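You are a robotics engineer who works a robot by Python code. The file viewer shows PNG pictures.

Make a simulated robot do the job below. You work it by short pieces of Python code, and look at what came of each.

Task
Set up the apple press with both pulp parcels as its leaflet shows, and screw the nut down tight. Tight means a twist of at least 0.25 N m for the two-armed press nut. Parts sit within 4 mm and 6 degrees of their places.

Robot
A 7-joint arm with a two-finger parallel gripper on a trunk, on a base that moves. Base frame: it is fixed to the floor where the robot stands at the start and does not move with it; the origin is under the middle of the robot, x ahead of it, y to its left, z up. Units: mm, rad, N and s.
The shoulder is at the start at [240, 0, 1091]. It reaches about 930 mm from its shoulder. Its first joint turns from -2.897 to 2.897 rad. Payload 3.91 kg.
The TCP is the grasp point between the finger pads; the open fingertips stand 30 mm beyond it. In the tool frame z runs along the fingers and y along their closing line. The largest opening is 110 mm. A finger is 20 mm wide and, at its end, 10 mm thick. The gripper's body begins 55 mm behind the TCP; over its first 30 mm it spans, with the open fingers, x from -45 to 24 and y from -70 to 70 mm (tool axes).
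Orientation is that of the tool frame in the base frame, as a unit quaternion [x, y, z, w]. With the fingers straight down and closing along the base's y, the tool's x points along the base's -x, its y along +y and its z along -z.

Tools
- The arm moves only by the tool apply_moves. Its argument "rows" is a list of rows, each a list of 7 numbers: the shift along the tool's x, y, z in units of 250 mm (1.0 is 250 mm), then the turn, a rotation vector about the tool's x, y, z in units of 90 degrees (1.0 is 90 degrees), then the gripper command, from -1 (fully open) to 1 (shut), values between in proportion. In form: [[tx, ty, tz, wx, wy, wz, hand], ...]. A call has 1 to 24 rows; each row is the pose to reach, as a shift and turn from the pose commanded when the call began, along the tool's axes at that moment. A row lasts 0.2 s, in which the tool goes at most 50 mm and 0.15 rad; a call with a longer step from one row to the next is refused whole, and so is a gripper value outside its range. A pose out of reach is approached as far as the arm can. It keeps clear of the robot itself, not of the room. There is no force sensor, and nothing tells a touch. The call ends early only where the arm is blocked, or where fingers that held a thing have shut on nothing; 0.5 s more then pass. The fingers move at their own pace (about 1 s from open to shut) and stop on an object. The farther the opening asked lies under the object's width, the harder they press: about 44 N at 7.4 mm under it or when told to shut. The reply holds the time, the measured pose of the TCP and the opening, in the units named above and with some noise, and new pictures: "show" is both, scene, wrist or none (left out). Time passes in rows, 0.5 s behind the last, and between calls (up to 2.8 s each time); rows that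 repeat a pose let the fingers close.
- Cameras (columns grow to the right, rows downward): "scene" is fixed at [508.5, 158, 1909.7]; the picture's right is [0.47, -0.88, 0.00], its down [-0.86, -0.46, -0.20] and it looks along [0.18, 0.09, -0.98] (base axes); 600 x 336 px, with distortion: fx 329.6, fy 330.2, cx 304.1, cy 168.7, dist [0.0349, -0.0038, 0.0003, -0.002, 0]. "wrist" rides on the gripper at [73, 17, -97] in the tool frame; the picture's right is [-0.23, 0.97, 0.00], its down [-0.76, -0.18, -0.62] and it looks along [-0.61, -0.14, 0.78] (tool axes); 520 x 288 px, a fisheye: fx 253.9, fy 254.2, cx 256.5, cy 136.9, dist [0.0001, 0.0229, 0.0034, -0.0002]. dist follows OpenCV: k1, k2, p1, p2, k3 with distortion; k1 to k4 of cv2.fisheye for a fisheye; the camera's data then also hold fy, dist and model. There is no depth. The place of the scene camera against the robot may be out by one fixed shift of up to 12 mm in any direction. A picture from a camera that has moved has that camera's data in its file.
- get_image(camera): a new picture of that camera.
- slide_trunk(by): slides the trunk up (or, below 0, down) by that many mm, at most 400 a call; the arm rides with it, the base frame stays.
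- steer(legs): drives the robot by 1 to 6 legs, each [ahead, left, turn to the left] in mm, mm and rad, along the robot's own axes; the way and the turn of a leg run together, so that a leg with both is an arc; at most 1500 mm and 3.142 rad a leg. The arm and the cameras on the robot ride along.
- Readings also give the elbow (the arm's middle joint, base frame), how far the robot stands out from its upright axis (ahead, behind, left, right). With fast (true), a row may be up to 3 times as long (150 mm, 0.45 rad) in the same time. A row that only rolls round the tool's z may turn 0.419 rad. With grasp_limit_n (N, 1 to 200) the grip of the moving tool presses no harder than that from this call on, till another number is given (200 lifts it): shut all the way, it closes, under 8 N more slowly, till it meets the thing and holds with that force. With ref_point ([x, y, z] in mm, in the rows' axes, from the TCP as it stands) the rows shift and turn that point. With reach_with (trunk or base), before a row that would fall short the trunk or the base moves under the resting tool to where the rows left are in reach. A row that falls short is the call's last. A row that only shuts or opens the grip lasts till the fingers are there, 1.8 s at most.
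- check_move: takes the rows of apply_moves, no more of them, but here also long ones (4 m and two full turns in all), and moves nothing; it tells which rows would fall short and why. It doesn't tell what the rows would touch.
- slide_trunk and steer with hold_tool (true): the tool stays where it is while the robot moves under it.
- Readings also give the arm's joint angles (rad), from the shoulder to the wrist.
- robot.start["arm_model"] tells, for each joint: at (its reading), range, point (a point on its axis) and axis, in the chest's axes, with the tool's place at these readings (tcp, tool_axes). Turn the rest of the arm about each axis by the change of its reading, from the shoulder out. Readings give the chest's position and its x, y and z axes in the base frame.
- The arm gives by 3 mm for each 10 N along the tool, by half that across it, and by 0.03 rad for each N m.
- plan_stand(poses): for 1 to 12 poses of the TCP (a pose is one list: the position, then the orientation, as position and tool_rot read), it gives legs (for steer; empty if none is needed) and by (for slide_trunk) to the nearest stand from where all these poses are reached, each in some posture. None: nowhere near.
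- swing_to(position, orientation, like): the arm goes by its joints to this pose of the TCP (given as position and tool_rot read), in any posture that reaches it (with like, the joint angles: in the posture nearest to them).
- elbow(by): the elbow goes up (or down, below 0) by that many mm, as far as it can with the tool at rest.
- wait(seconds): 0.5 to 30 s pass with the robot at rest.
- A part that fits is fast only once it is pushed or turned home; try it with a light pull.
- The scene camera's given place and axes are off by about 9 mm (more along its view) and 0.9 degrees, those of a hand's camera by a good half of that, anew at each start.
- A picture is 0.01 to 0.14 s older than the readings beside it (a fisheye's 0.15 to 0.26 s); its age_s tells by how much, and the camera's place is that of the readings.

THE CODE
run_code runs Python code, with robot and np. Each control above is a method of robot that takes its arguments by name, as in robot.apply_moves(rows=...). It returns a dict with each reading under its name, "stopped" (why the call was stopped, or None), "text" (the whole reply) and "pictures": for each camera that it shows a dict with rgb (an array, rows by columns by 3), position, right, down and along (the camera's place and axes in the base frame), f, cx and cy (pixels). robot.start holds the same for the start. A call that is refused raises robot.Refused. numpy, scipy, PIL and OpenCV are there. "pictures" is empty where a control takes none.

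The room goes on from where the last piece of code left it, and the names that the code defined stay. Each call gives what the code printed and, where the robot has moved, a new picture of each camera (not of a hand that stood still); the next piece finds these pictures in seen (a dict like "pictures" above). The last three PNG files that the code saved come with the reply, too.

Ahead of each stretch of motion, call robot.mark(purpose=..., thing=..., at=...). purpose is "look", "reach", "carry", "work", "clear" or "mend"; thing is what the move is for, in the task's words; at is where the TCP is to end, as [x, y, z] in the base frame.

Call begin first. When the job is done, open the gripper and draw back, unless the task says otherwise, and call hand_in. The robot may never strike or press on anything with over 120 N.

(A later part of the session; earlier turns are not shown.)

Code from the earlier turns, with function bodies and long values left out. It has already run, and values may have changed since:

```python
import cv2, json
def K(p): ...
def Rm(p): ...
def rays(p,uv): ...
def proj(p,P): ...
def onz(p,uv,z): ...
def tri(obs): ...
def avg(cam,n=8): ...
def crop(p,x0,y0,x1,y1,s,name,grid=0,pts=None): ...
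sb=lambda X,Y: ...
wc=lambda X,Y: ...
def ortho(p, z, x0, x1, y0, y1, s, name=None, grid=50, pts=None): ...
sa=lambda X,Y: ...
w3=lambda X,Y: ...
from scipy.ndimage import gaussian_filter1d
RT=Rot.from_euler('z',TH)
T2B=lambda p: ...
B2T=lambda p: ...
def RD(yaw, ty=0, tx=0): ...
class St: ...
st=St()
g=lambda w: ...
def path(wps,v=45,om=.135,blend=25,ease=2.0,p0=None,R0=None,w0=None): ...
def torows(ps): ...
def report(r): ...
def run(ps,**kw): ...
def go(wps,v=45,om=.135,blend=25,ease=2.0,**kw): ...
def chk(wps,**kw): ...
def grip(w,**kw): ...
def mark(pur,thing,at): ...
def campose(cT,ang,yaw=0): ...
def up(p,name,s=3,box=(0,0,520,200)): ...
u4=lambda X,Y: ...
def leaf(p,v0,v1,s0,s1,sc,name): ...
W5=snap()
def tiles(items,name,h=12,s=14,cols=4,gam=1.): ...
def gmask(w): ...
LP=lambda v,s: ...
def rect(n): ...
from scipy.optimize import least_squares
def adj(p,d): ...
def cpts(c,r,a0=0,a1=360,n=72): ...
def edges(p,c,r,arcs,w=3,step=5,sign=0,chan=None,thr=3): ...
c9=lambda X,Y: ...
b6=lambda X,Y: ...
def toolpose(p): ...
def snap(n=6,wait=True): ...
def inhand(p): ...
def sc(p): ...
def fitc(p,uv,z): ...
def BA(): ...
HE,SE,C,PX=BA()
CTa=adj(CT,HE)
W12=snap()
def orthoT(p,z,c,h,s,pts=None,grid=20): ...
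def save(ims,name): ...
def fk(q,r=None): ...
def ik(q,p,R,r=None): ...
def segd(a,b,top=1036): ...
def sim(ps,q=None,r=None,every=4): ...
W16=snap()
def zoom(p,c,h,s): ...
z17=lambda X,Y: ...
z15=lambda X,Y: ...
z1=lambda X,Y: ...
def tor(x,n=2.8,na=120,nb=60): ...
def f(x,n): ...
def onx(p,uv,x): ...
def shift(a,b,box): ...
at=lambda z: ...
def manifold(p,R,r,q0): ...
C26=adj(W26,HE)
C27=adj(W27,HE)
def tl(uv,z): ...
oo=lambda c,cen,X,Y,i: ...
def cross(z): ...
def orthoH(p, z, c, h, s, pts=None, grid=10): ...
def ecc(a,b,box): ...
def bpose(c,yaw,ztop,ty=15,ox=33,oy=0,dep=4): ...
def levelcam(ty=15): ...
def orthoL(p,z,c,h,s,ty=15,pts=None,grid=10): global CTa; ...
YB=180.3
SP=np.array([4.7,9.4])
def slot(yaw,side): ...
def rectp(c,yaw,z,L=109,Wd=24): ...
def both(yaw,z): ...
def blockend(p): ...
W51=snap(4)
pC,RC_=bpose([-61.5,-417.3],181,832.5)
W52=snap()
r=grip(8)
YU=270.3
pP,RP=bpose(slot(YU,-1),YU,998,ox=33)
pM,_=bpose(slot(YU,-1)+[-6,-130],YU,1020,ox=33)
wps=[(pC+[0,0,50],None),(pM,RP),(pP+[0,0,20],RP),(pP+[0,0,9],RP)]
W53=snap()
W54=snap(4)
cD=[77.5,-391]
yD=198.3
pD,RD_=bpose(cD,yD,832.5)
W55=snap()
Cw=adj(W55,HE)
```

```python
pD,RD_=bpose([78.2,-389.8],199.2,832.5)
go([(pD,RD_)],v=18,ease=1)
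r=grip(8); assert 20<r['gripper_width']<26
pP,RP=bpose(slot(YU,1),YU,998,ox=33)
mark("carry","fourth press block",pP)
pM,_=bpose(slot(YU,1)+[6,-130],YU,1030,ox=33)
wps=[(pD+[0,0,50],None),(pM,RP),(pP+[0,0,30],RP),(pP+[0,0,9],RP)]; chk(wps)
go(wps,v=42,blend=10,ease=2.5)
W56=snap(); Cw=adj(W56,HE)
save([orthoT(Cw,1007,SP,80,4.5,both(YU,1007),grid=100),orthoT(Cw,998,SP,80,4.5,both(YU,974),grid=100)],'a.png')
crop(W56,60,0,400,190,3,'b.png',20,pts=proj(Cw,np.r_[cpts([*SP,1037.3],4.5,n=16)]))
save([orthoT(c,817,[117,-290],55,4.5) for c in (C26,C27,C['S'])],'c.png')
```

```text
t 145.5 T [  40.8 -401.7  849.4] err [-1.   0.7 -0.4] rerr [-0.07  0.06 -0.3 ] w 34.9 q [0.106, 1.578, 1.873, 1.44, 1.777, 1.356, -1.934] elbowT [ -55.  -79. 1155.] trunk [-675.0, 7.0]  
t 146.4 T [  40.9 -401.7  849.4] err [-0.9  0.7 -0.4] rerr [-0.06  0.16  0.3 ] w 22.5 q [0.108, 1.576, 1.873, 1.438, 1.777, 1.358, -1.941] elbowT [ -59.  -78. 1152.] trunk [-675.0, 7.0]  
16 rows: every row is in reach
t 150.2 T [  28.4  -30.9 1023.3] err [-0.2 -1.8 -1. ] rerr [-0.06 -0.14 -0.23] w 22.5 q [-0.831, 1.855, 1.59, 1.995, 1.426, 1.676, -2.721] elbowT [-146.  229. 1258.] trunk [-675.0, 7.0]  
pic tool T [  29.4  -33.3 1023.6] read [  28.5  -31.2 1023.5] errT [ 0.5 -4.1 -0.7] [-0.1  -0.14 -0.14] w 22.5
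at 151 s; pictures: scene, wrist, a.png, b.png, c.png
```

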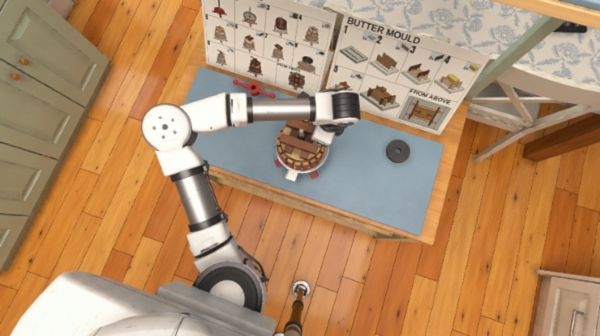

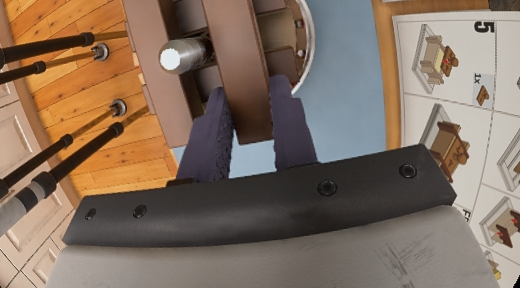

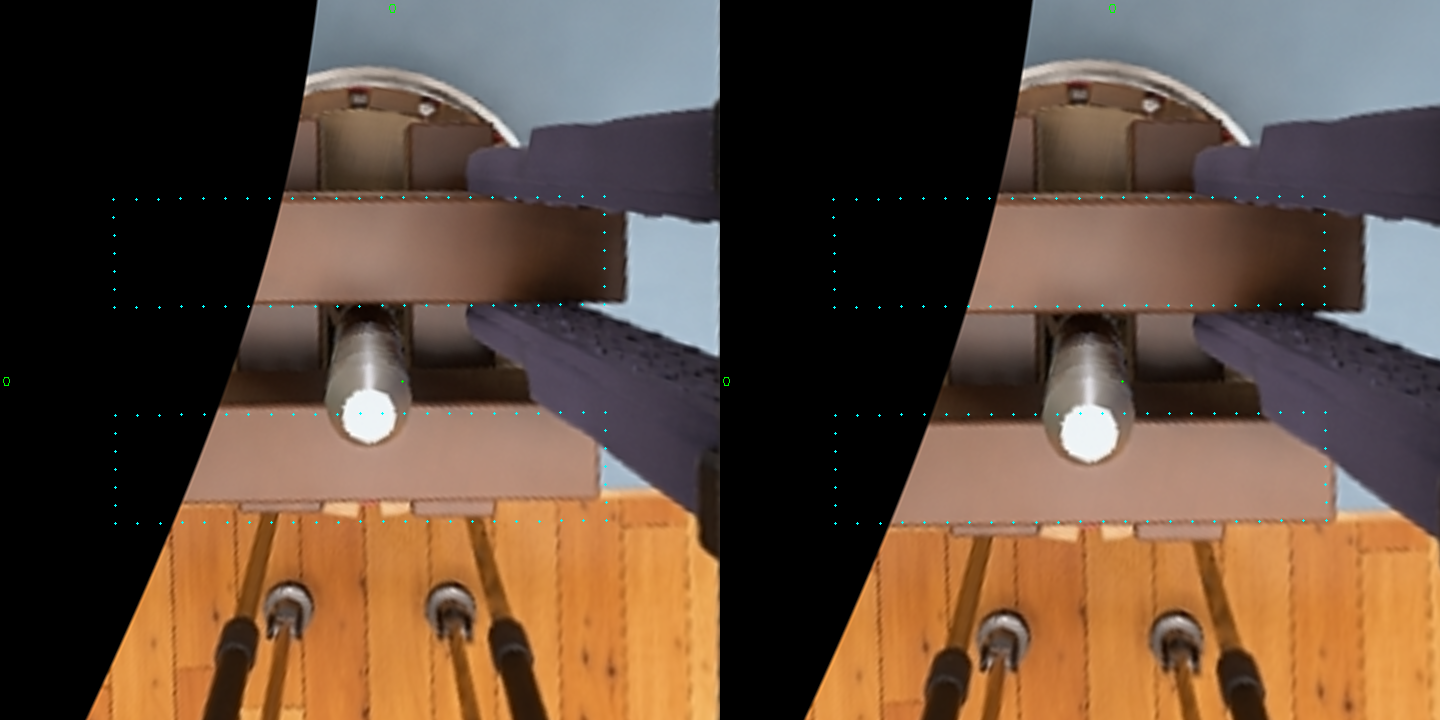

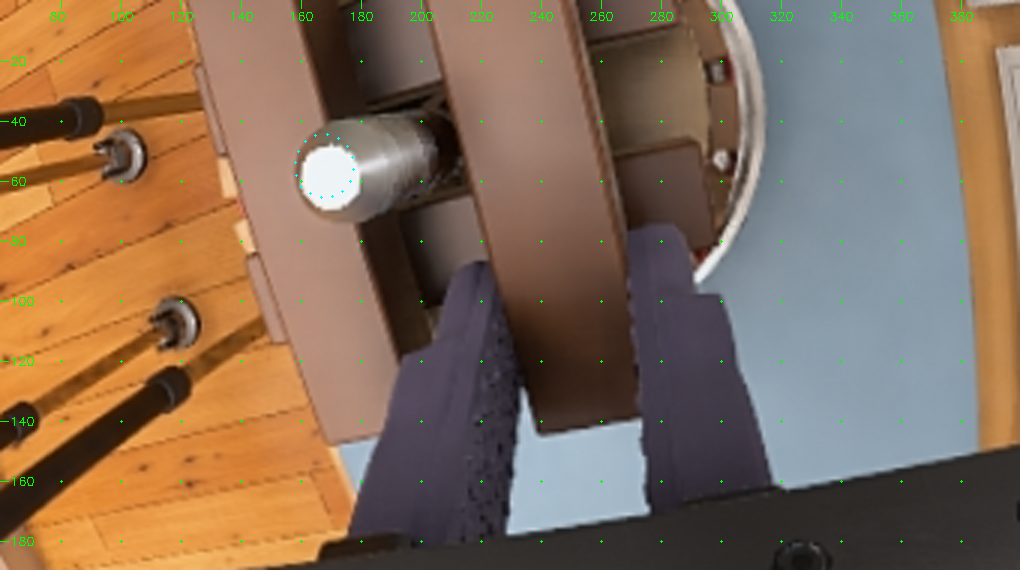

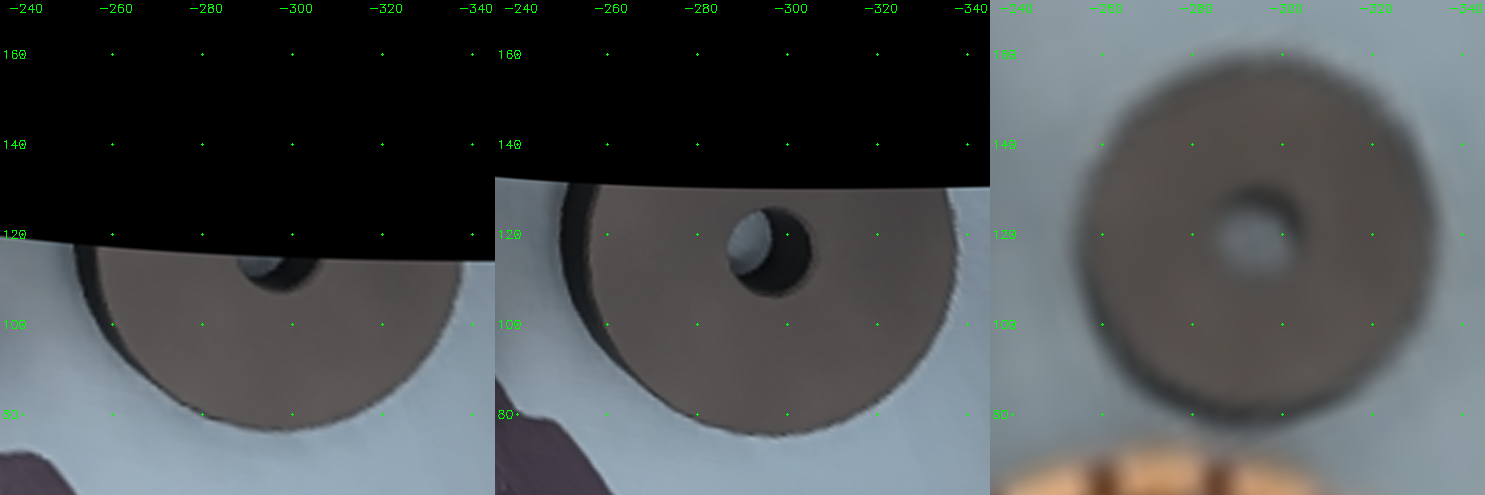

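```python
d=RT.apply([-.3,2.8,0])
go([(pP+d+[0,0,5],RP),(pP+d,RP)],v=6,ease=1,blend=2)
mark("clear","fourth press block",st.p)
grip(35)
W57=snap(4); Cw=adj(W57,HE)
save([orthoT(Cw,998,SP,80,4.5,both(YU,998),grid=100),orthoT(Cw,1037.3,SP,20,18,cpts([*SP,1037],4.5),grid=100)],'a.png')
pW=T2B([117,-293.3,845.5]); RW=RD(240)
mark("reach","washer",pW)
go([(st.p+[0,0,34],None),(T2B([60,-130,1040]),RD(260,10),60),(pW+[0,0,80],RW,96),(pW+[0,0,22],RW,96)],blend=14)
W58=snap(); Cw=adj(W58,HE); S19=avg('scene',8)
pts=fk(st.q)[2]; print('fore',segd(pts[4],pts[5]),segd(pts[3],pts[4]),segd(pts[2],pts[3]))
save([orthoT(Cw,820.5,[117,-293.3],60,6,np.r_[cpts([117,-293.3,820],39.5),cpts([117,-293.3,820],9.5,n=24)])],'b.png')
```

```text
t 151.7 T [  27.7  -28.  1015.1] err [-0.7 -1.7 -0.2] rerr [-0.16 -0.07 -0.15] w 22.5 q [-0.841, 1.847, 1.604, 2.005, 1.442, 1.662, -2.719] elbowT [-149.  231. 1260.] trunk [-675.0, 7.0]  
t 152.4 T [  27.7  -27.9 1015. ] err [-0.7 -1.6 -0.3] rerr [-0.07 -0.15 -0.16] w 34.7 q [-0.841, 1.847, 1.604, 2.005, 1.442, 1.663, -2.719] elbowT [-149.  231. 1260.] trunk [-675.0, 7.0]  
pic tool T [  28.4  -27.9 1015.4] read [  27.7  -27.9 1015. ] errT [-0.2 -1.5  0.1] [-0.09 -0.03 -0.13] w 34.7
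t 155.9 T [ 116.  -293.1  868.6] err [-1.   0.1  1.1] rerr [0.09 0.06 0.06] w 96.4 q [-0.168, 1.525, 1.744, 1.351, 1.58, 1.391, -2.238] elbowT [ -49.   22. 1137.] trunk [-675.0, 7.0]  
pic tool T [ 116.5 -293.8  869.1] read [ 115.9 -292.9  868.6] errT [-0.5 -0.5  1.6] [ 0.09 -0.17  0.03] w 96.4
fore 115.028706213396 98.71086948763156 116.27276495863971
at 156 s; pictures: scene, wrist, a.png, b.png
```

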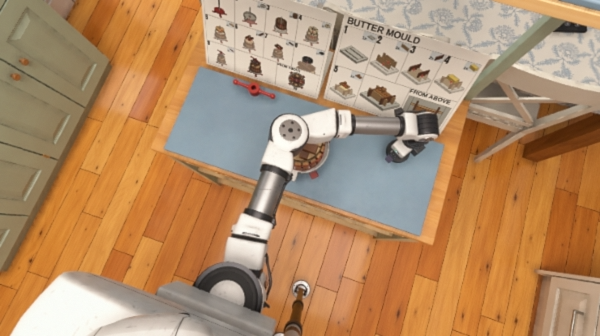

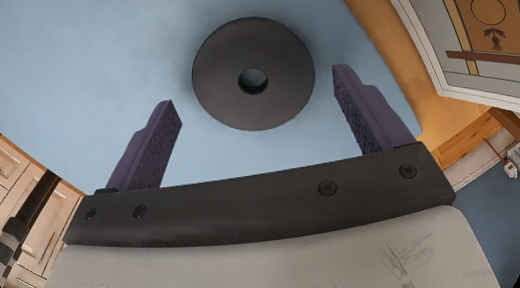

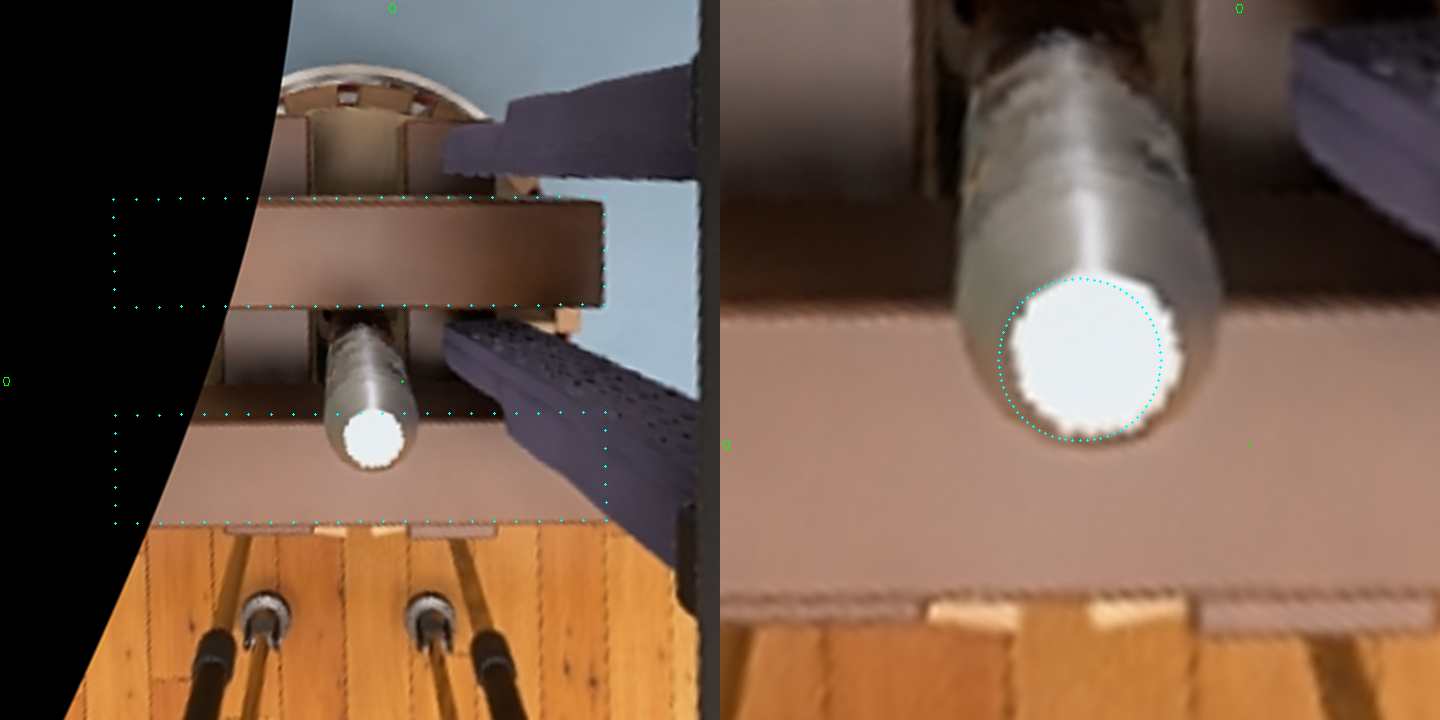

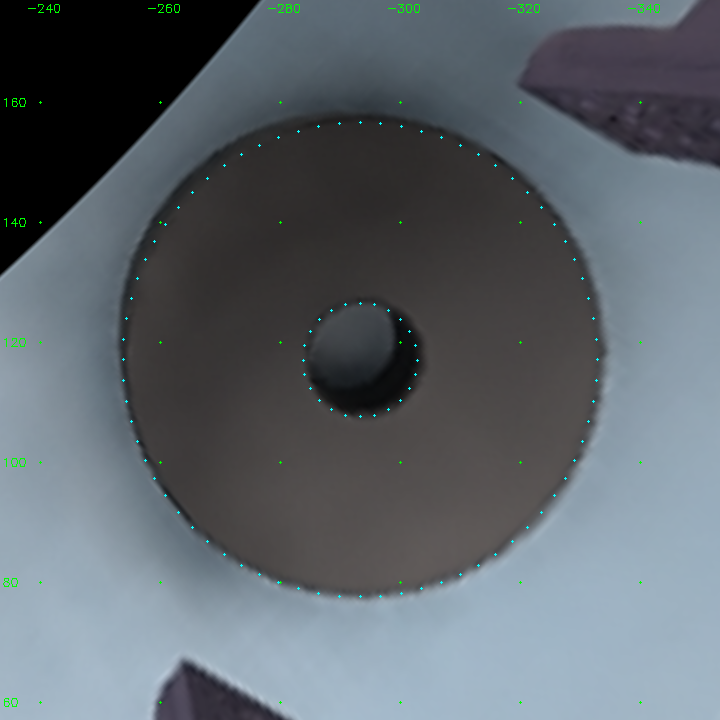

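```python
r=robot.elbow(by=50); st.r=r; st.q=np.array(r['joint angles']); report(r)
pW=T2B([117.6,-293.6,845.5])
go([(pW,RW)],v=14,ease=1)
r=grip(66)
W59=snap()
save([orthoH(W59,24.5,[0,0],50,7)],'a.png')
```

```text
t 157.3 T [ 115.8 -293.2  868.6] err [-1.2 -0.1  1.1] rerr [0.09 0.06 0.06] w 96.4 q [-0.129, 1.676, 1.932, 1.354, 1.384, 1.244, -2.224] elbowT [ -51.    9. 1182.] trunk [-675.0, 7.0]  
t 158.1 T [ 116.1 -293.6  845.2] err [-1.5 -0.2 -0.3] rerr [-0.   -0.    0.22] w 96.4 q [-0.115, 1.639, 1.953, 1.326, 1.407, 1.218, -2.218] elbowT [ -49.    5. 1168.] trunk [-675.0, 7.0]  
t 159.1 T [ 115.9 -293.5  845.4] err [-1.7 -0.2 -0.1] rerr [0.09 0.06 0.06] w 79.4 q [-0.115, 1.639, 1.953, 1.328, 1.407, 1.218, -2.218] elbowT [ -49.    5. 1168.] trunk [-675.0, 7.0]  
pic tool T [ 117.4 -294.9  844.3] read [ 116.  -293.8  845.4] errT [-0.2 -1.3 -1.2] [ 0.04 -0.1   0.01] w 79.4
at 160 s; pictures: scene, wrist, a.png
```

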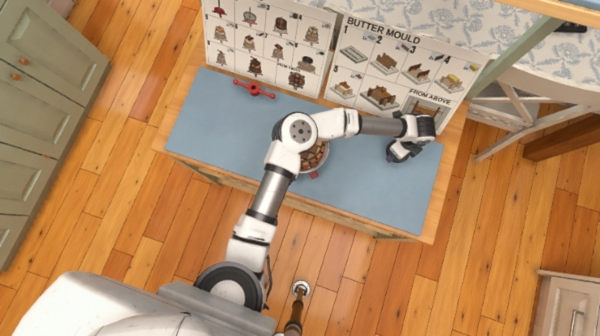

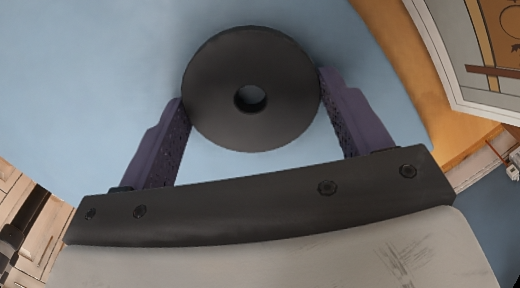

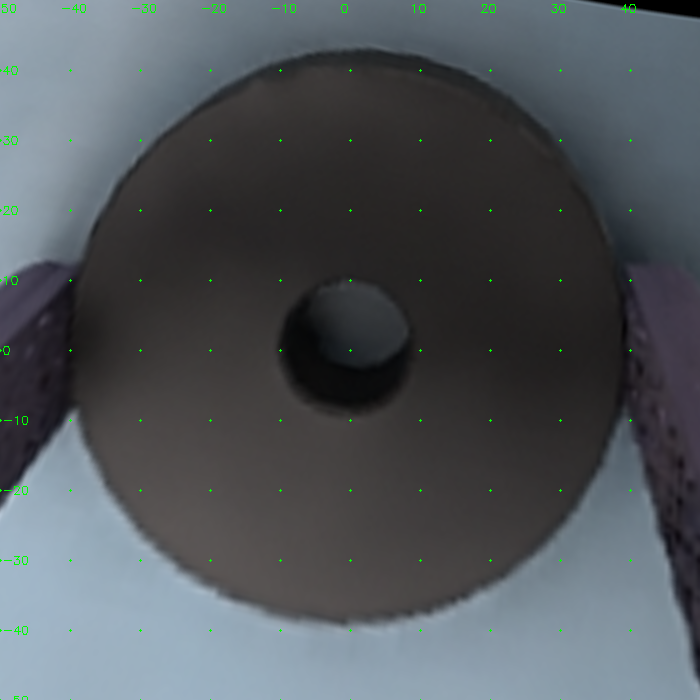

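```python
RY=RD(270); off=np.array([.6,-.4,0])
mark("carry","washer",at(1035))
go([(st.p+[0,0,70],None),(T2B([35,-70,1092]),RD(265)),(at(1092),RY),(at(1072),RY)],v=40,blend=10,ease=3)
W60=snap(); Cw=adj(W60,HE)
save([orthoH(W60,34.7,[0,0],20,16),orthoH(W60,24.5,[0,0],50,6.4)],'a.png')
```

```text
t 163.0 T [   5.5   10.3 1071.8] err [ 0.1  1.5 -0.2] rerr [-0.25  0.06 -0.08] w 79.4 q [-1.115, 1.871, 1.428, 2.058, 1.236, 1.552, -2.534] elbowT [-227.  287. 1269.] trunk [-675.0, 7.0]  
pic tool T [   6.9   11.2 1070.9] read [   5.8   10.1 1071.9] errT [ 1.8  2.4 -1.1] [-0.15  0.11  0.06] w 79.4
at 163 s; pictures: scene, wrist, a.png
```

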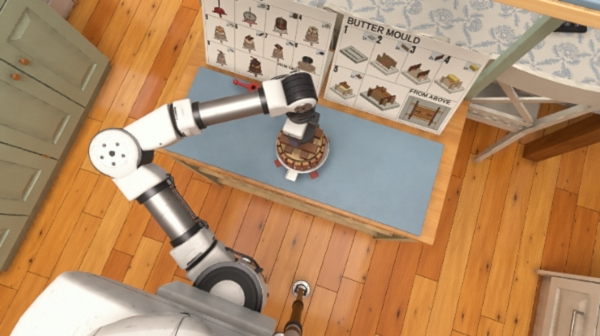

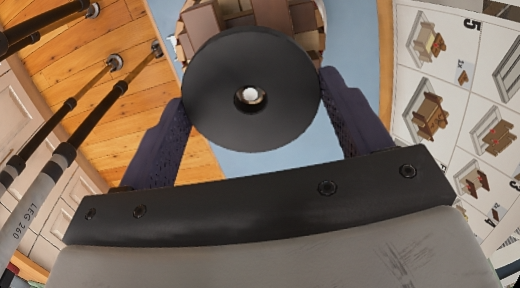

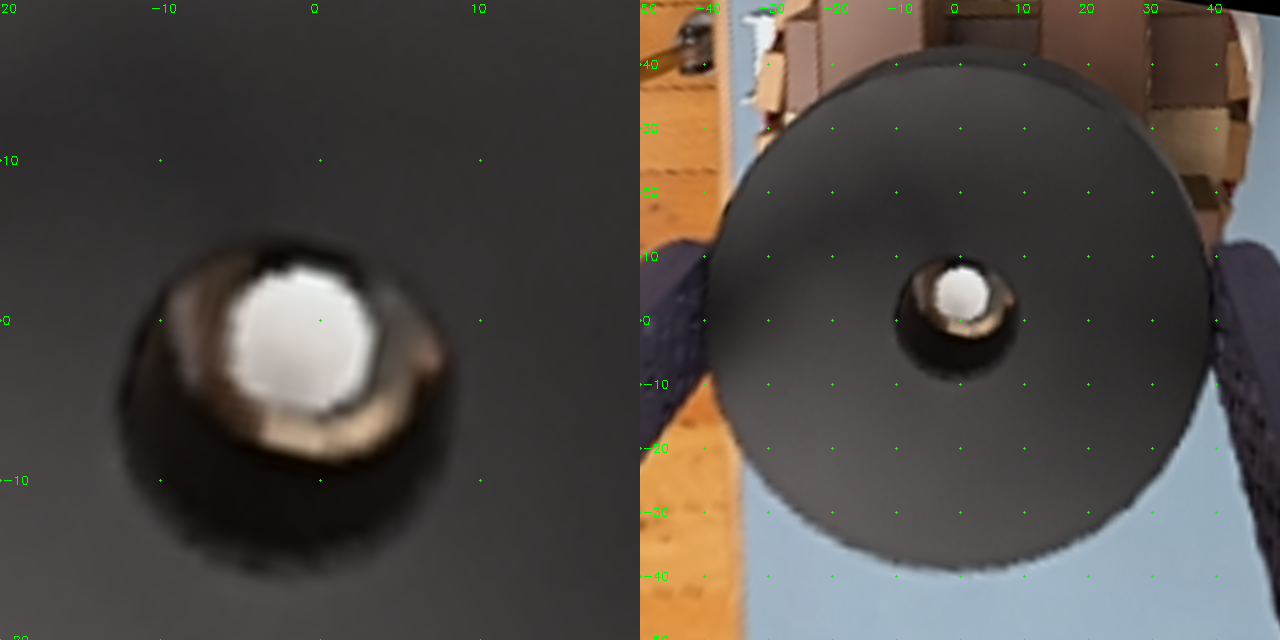

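```python
d=RY.apply([-1.5,-.7,0])
go([(at(1069)+d,RY),(at(1035.3)+d,RY)],v=10,blend=2,ease=1)
W61=snap(4); print(shift(W60,W61,(200,30,300,70)))
mark("clear","washer",st.p)
grip(92)
W62=snap(4)
save([orthoH(w,24.5,[0,0],60,5) for w in (W61,W62)],'a.png')
# thread, unrolled from W12
C12=adj(W12,HE); c=B2T(C12['position']); dd=c[:2]-SP; dd/=np.linalg.norm(dd); tt=np.array([-dd[1],dd[0]])
zs=990-(np.arange(700)+.5)/10; ss=(np.arange(260)+.5)/10-13; Z,S=np.meshgrid(zs,ss,indexing='ij')
dep=np.sqrt(np.clip(56-S**2,0,None))
P=T2B(np.stack([SP[0]+S*tt[0]+dep*dd[0],SP[1]+S*tt[1]+dep*dd[1],Z],-1).reshape(-1,3)); uv=proj(C12,P).reshape(*Z.shape,2).astype(np.float32)
th=cv2.remap(W12['rgb'],uv[...,0],uv[...,1],cv2.INTER_CUBIC)
save([th,orthoT(C['W3'],836,[157,245],87.5,4),orthoT(C['S'],836,[157,245],87.5,4)],'b.png')
```

```text
t 164.7 T [   4.1    8.6 1034.6] err [-0.5  1.2 -0.7] rerr [ 0.01 -0.16  0.08] w 79.4 q [-1.108, 1.836, 1.503, 2.096, 1.307, 1.494, -2.559] elbowT [-222.  289. 1259.] trunk [-675.0, 7.0]  
pic tool T [   4.2    7.9 1034.8] read [   4.1    8.6 1034.6] errT [-0.2  0.6 -0.5] [-0.05 -0.03 -0.02] w 79.4
[-6.83  5.08  0.87]
t 166.0 T [   3.8    8.1 1033.7] err [-0.7  0.7 -1.6] rerr [-0.07 -0.09  0.08] w 91.5 q [-1.107, 1.836, 1.504, 2.096, 1.307, 1.492, -2.559] elbowT [-224.  292. 1256.] trunk [-675.0, 7.0]  
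pic tool T [   4.7    9.  1033.2] read [   3.8    8.2 1033.8] errT [ 0.3  1.7 -2.1] [ 0.01 -0.07 -0.02] w 91.5
at 167 s; pictures: scene, wrist, a.png, b.png
```

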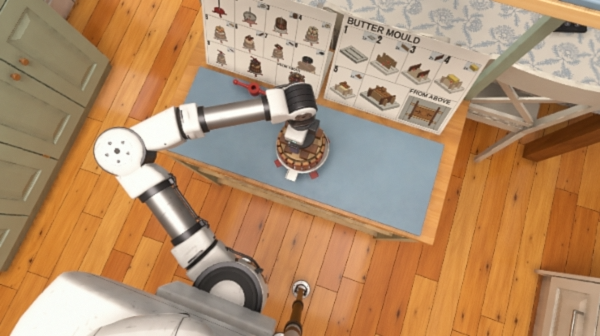

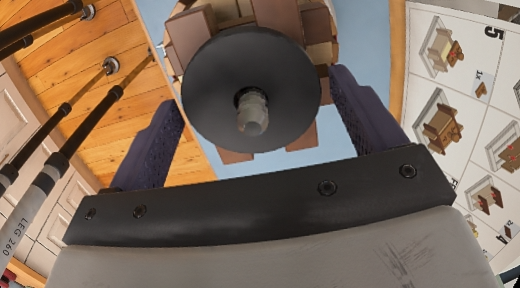

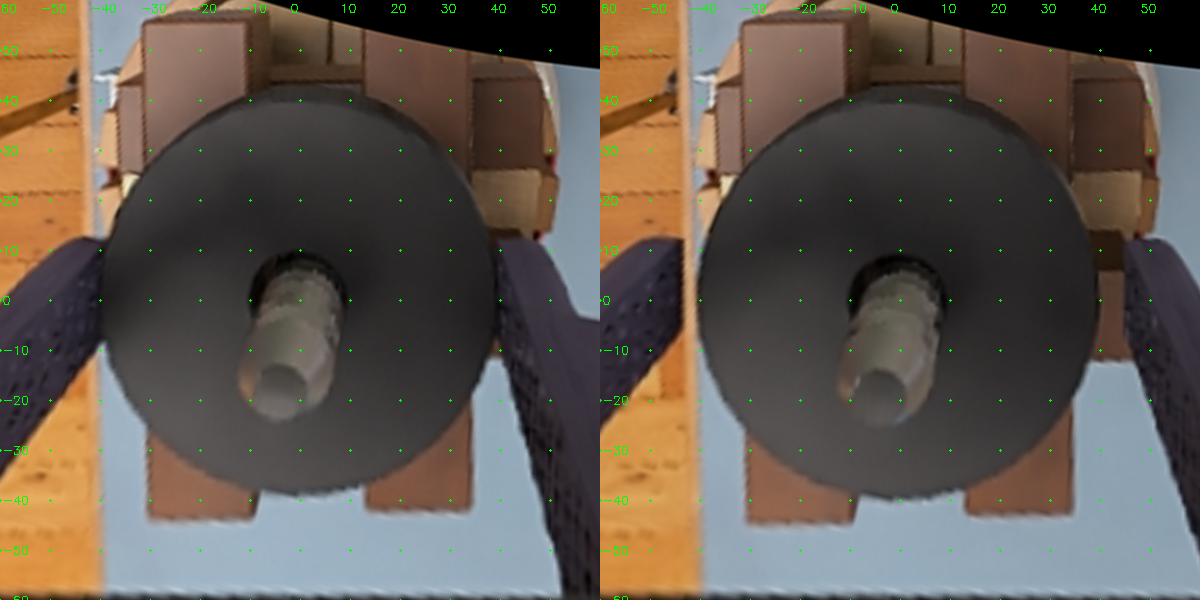

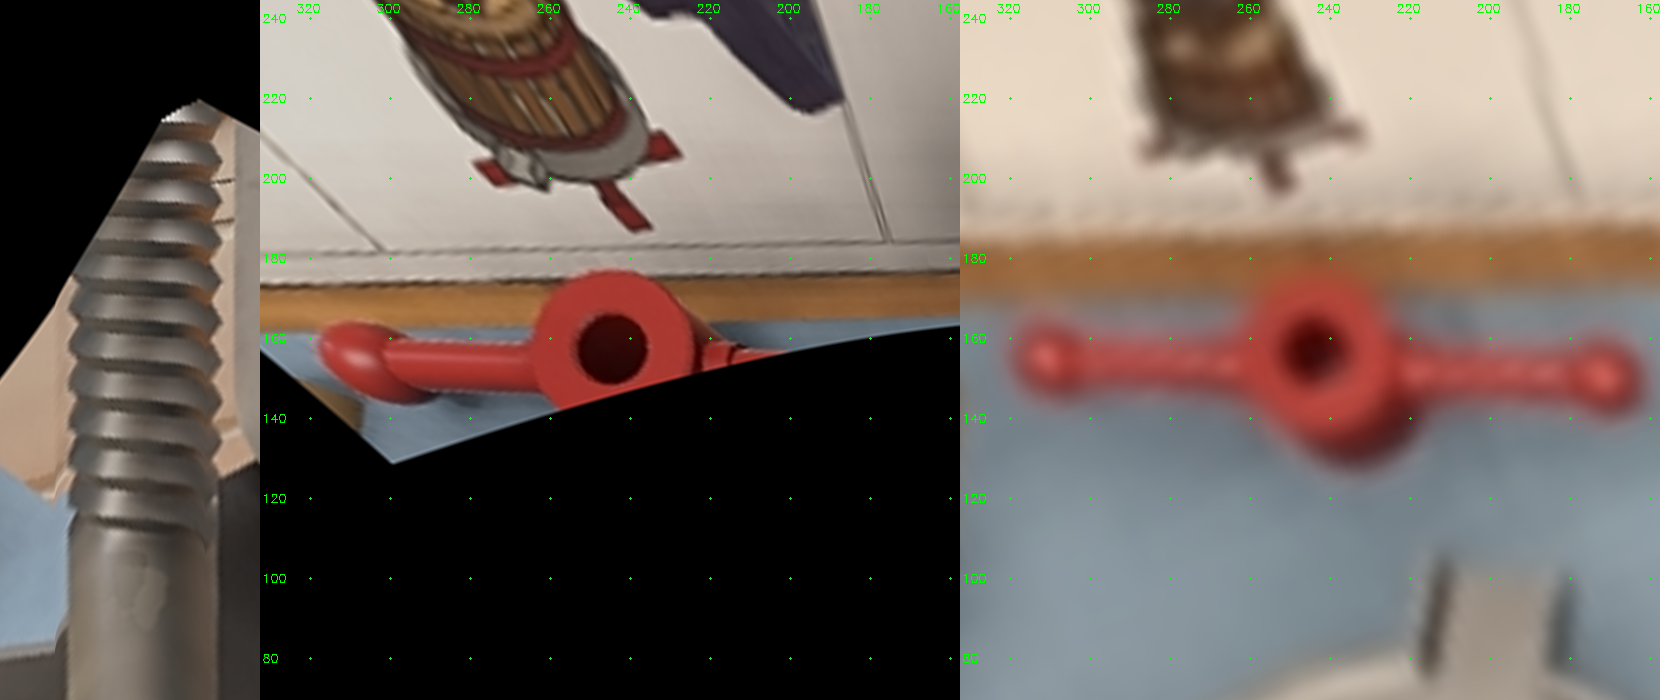

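```python
def side(p,z1,z0,s=14):
    Cc=adj(p,HE); c=B2T(Cc['position']); dd=c[:2]-SP; dd/=np.linalg.norm(dd); tt=np.array([-dd[1],dd[0]]); print(c)
    zs=z1-(np.arange(int((z1-z0)*s))+.5)/s; ss=(np.arange(26*s)+.5)/s-13; Z,S=np.meshgrid(zs,ss,indexing='ij')
    P=T2B(np.stack([SP[0]+S*tt[0],SP[1]+S*tt[1],Z],-1).reshape(-1,3)); uv=proj(Cc,P).reshape(*Z.shape,2).astype(np.float32)
    im=cv2.remap(p['rgb'],uv[...,0],uv[...,1],cv2.INTER_CUBIC); im[::4*s*2,::6]=(0,255,255); return im
save([side(W12,985,925),side(W16,1040,980),side(W5,990,930),side(W56,1050,990)],'a.png')
```

```text
[ 60.53   86.98  985.176]
[  75.58    58.637 1048.871]
[ -69.401  140.009 1000.867]
[  47.708    8.23  1138.187]
at 167 s; pictures: a.png
```

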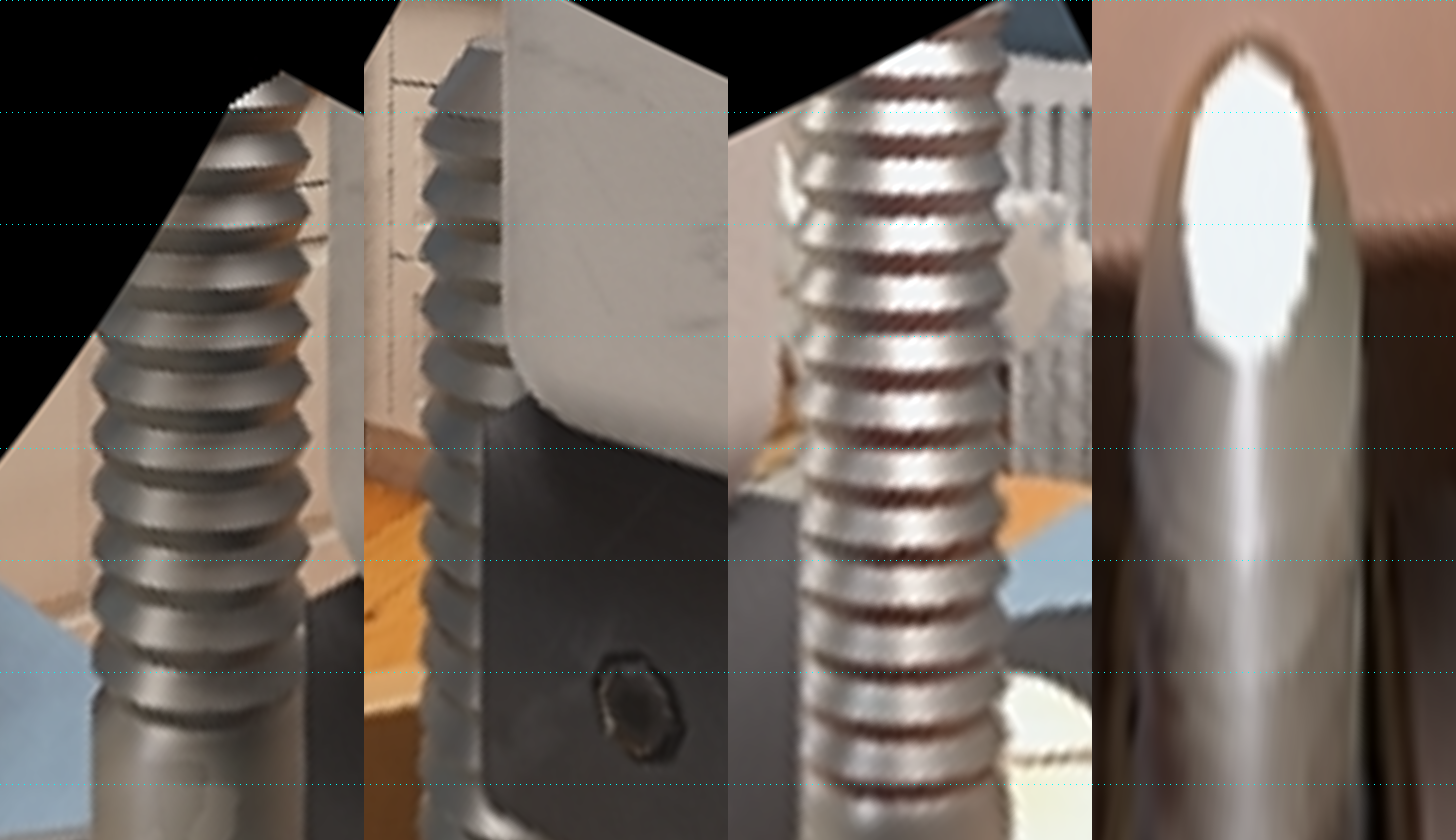

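```python
pN=T2B([157,244.5,851]); RN=RD(267.7)
mark("reach","press nut",pN)
go([(T2B([5,14,1055]),None),(T2B([20,120,1055]),None,80),(pN+RT.apply([-8,-5,90]),RN,56),(pN+[0,0,28],RN,56)],blend=16)
W63=snap(); Cw=adj(W63,HE); S20=avg('scene',14)
save([orthoT(Cw,836,[157,244.5],85,4,np.r_[cpts([157,244.5,836],20),cpts([157,244.5,836],8.7,n=24)]),orthoT(sc(S20),998,SP,85,4,both(YU,998),grid=100)],'a.png')
```

```text
t 169.3 T [156.2 245.9 876.3] err [-1.   1.2 -2.7] rerr [-0.1   0.24  0.11] w 55.4 q [-1.037, 1.546, 1.752, 1.253, 1.532, 1.393, -1.747] elbowT [-196.  287. 1145.] trunk [-675.0, 7.0]  
pic tool T [157.4 245.3 876.5] read [156.3 245.9 876.3] errT [ 0.4  0.8 -2.5] [-0.15  0.14  0.1 ] w 55.4
at 170 s; pictures: scene, wrist, a.png
```

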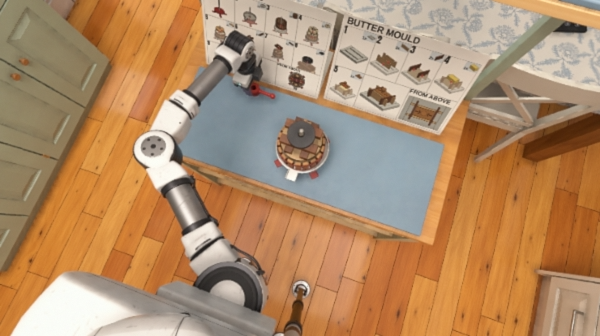

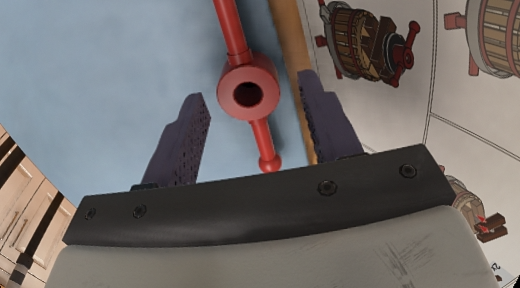

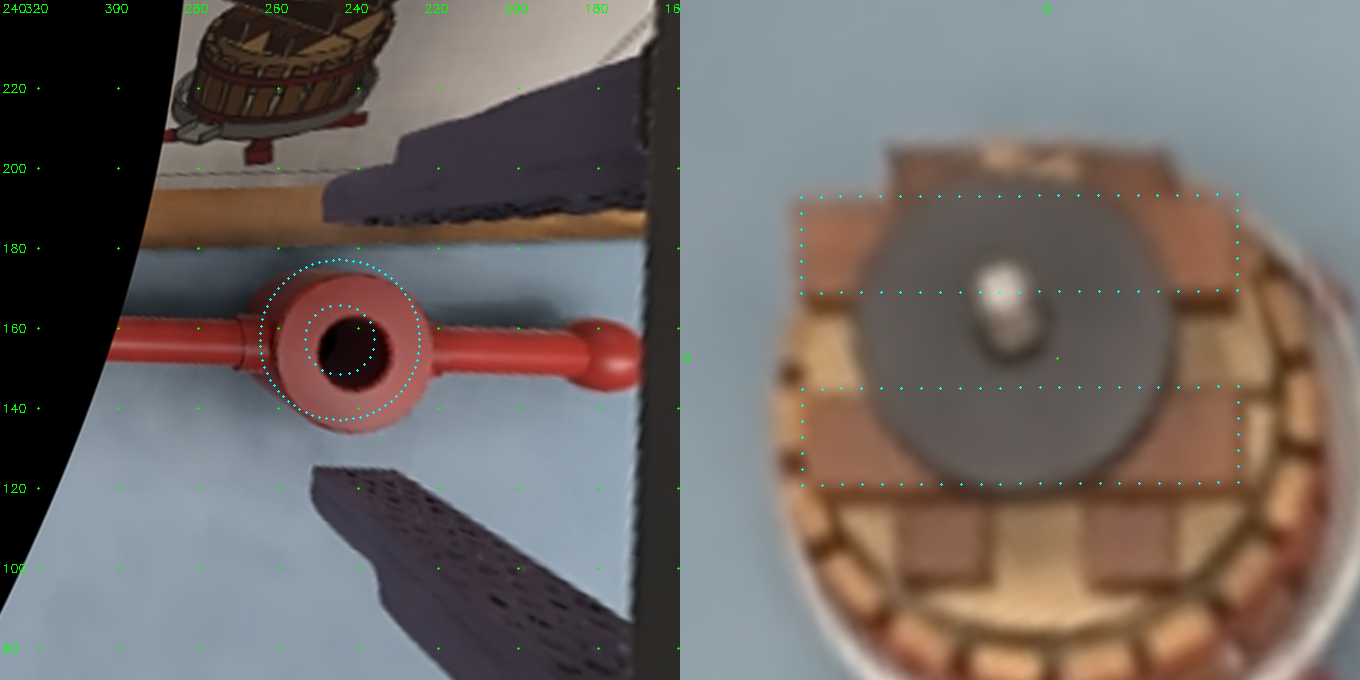

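```python
pN=T2B([154.7,241.7,855]); RN=RD(267.9)
mark("reach","press nut",pN)
go([(pN,RN)],v=14,ease=1)
r=grip(20)
W64=snap()
save([orthoH(W64,14,[0,0],40,8)],'a.png')
```

```text
t 170.9 T [153.9 242.4 853.4] err [-0.9  0.6 -1.6] rerr [-0.26  0.23 -0.09] w 55.4 q [-1.035, 1.518, 1.775, 1.255, 1.555, 1.363, -1.758] elbowT [-194.  287. 1134.] trunk [-675.0, 7.0]  
t 171.6 T [153.7 242.4 853.3] err [-1.1  0.6 -1.7] rerr [-0.1   0.24 -0.09] w 39.6 q [-1.035, 1.518, 1.775, 1.257, 1.555, 1.363, -1.758] elbowT [-194.  287. 1134.] trunk [-675.0, 7.0]  
pic tool T [154.5 242.3 852.8] read [153.8 242.4 853.3] errT [-0.2  0.6 -2.2] [-0.06  0.16 -0.07] w 39.3
at 172 s; pictures: scene, wrist, a.png
```

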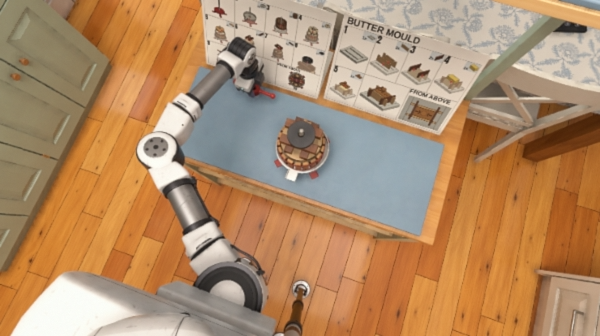

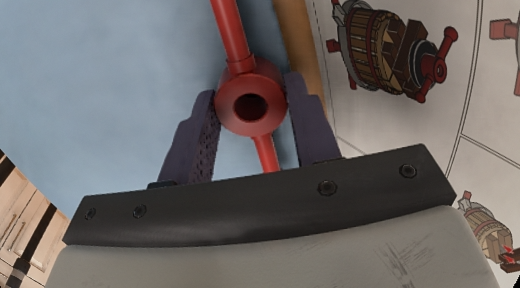

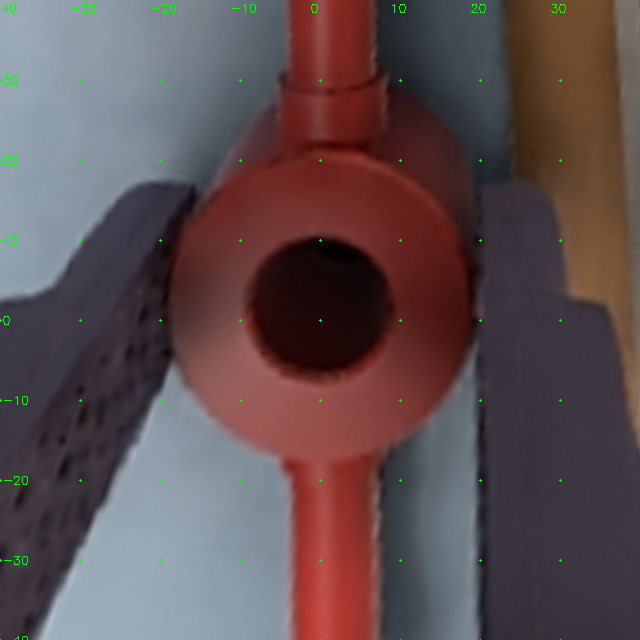

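```python
YAW=288; RY=RD(YAW); off=np.array([-.3,0,0])
mark("carry","press nut",at(1075))
wps=[(st.p+RT.apply([-5,0,70]),None),(T2B([30,90,1098]),RD(283)),(at(1098),RY),(at(1082),RY)]; chk(wps)
go(wps,v=40,blend=10,ease=3)
W65=snap()
def hc(x,y,r,z,n=72): a=np.linspace(0,2*np.pi,n,endpoint=False); return np.stack([x+r*np.cos(a),y+r*np.sin(a),0*a+z],1)
save([orthoH(W65,1082-1010.4,[0,0],60,6,hc(0,-.4,39.7,0)),orthoH(W62,1033.7-1037.3,[0,0],20,18,hc(0,-.4,4.5,0))],'a.png')
```

```text
12 rows: every row is in reach
t 175.5 T [   2.9    9.  1081.4] err [-1.5 -1.  -0.6] rerr [ 0.16  0.04 -0.09] w 39.3 q [-1.124, 1.925, 1.429, 2.061, 1.194, 1.525, -2.836] elbowT [-233.  284. 1287.] trunk [-675.0, 7.0]  
pic tool T [   3.4    9.9 1081.2] read [   3.1    9.1 1081.4] errT [-1.2  0.2 -0.8] [ 0.11  0.04 -0.23] w 39.3
at 176 s; pictures: scene, wrist, a.png
```

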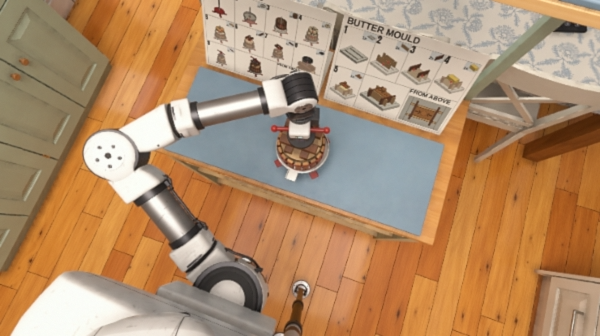

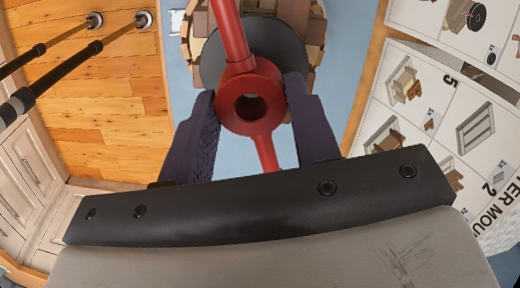

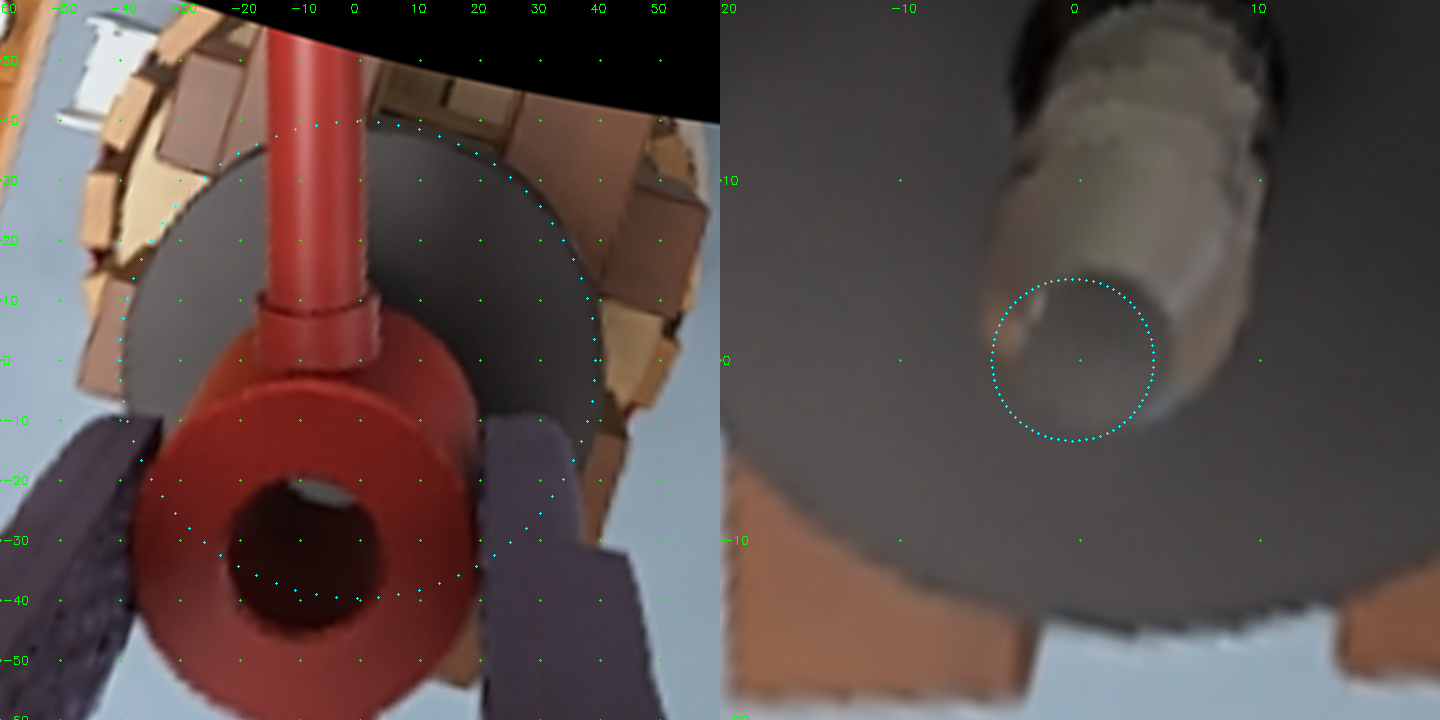

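```python
dN=np.array([1.4,-.2]); an=lambda z:T2B([*(SP+dN),z])
go([(an(1080),RY),(an(1072),RY)],v=4,blend=1,ease=1)
W66=snap()
def washer(p,z0):
    # washer's rim in the tool frame -> centre and depth
    from scipy.ndimage import map_coordinates
    im=p['rgb'].astype(float); out=[]
    for a in np.radians(np.r_[-95:-28:3,12:95:3]):
        rr=np.arange(35.5,44,.1); uv=proj(CTa,np.stack([rr*np.cos(a),rr*np.sin(a),0*rr+z0],1))
        pr=map_coordinates(im[...,0]-im[...,2],[uv[:,1],uv[:,0]],order=1); gq=gaussian_filter1d(pr,4,order=1); i=gq.argmax()
        if 3<i<len(rr)-4 and gq[i]>.4: out.append([rr[i]*np.cos(a),rr[i]*np.sin(a)])
    P=np.array(out); s=least_squares(lambda x:np.linalg.norm(P-x[:2],axis=1)-x[2],[0,0,40],loss='soft_l1',f_scale=.2); return s.x.round(2),len(P)
print(washer(W65,71),washer(W66,62))
save([orthoH(W66,62,[0,0],60,6,hc(0,-.4,39.7,0))],'a.png')
```

```text
t 176.9 T [   4.8    8.9 1074.9] err [-1.2 -0.5  2.9] rerr [ 0.16  0.04 -0.09] w 39.3 q [-1.115, 1.922, 1.445, 2.056, 1.204, 1.518, -2.838] elbowT [-231.  282. 1289.] trunk [-675.0, 7.0]  
pic tool T [   6.1    9.1 1074.6] read [   4.8    8.9 1074.9] errT [-0.  -0.1  2.6] [ 0.18  0.04 -0.17] w 39.3
(array([ 0.29,  0.94, 39.85]), 51) (array([ 1.16,  0.47, 38.92]), 51)
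at 177 s; pictures: scene, wrist, a.png
```

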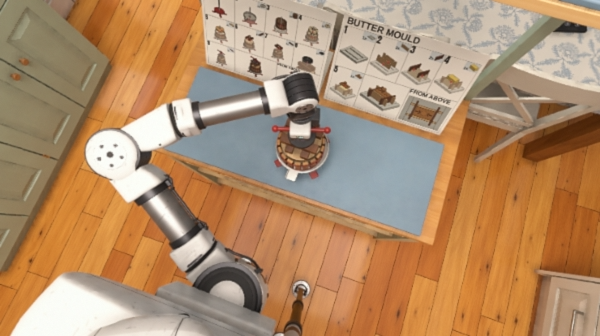

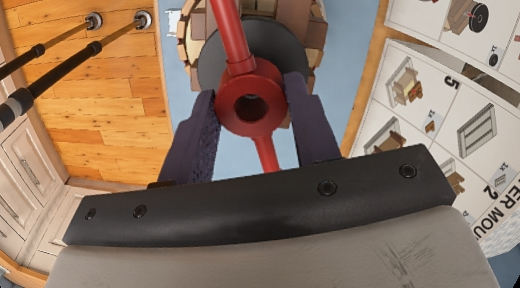

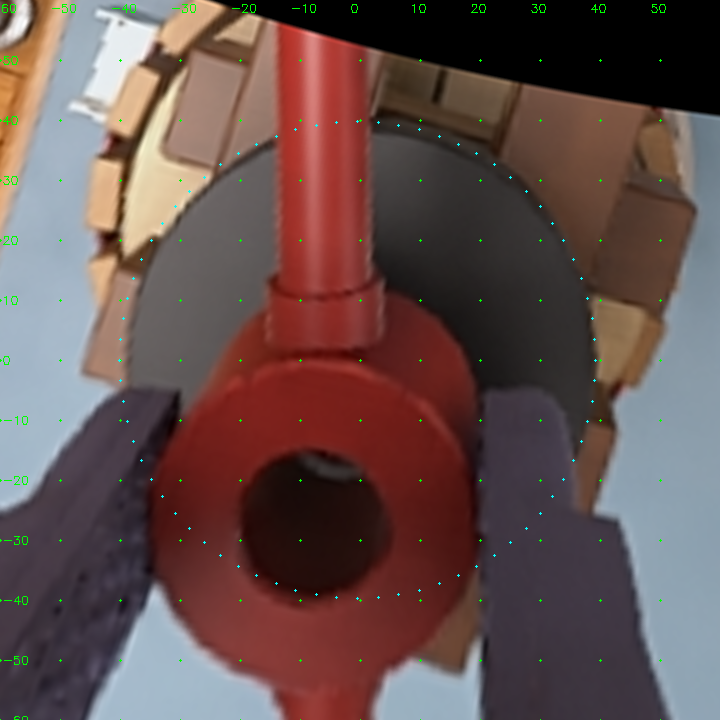

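```python
def roll(deg,step=.40,ease=1.5,**kw):
    global YAW
    T=abs(np.radians(deg))/step; e=min(ease,np.sqrt(T*ease)); n=max(1,int(np.ceil(max(T,e)+e-1e-6)))
    tt=np.linspace(0,n,n*20+1); vel=np.clip(np.minimum(tt,n-tt)/e,0,1); s=np.r_[0,np.cumsum((vel[1:]+vel[:-1])/2)]; s=(s/s[-1])[20::20]
    ps=[(st.p.copy(),RD(YAW-deg*a),st.w) for a in s]; YAW-=deg
    return run(ps,**kw)
mark("work","press nut",an(1054))
roll(320,step=.34)
W67=snap()
print(washer(W67,61))
save([orthoH(W67,61,[0,0],60,6,hc(0,-.4,39.7,0)),orthoH(W67,17.5,[0,0],40,9,hc(0,-.4,19.8,0))],'a.png')
```

```text
t 181.4 T [   5.7    9.4 1071.2] err [-0.4  0.2 -0.8] rerr [ 0.05  0.22 -0.07] w 39.3 q [-1.066, 1.672, 1.312, 2.058, 1.356, 1.754, 2.677] elbowT [-209.  293. 1206.] trunk [-675.0, 7.0]  
pic tool T [   5.9    9.7 1071.5] read [   5.7    9.4 1071.2] errT [-0.2  0.5 -0.5] [ 0.16  0.22 -0.1 ] w 39.3
(array([-0.06, -0.64, 39.66]), 51)
at 182 s; pictures: scene, wrist, a.png
```

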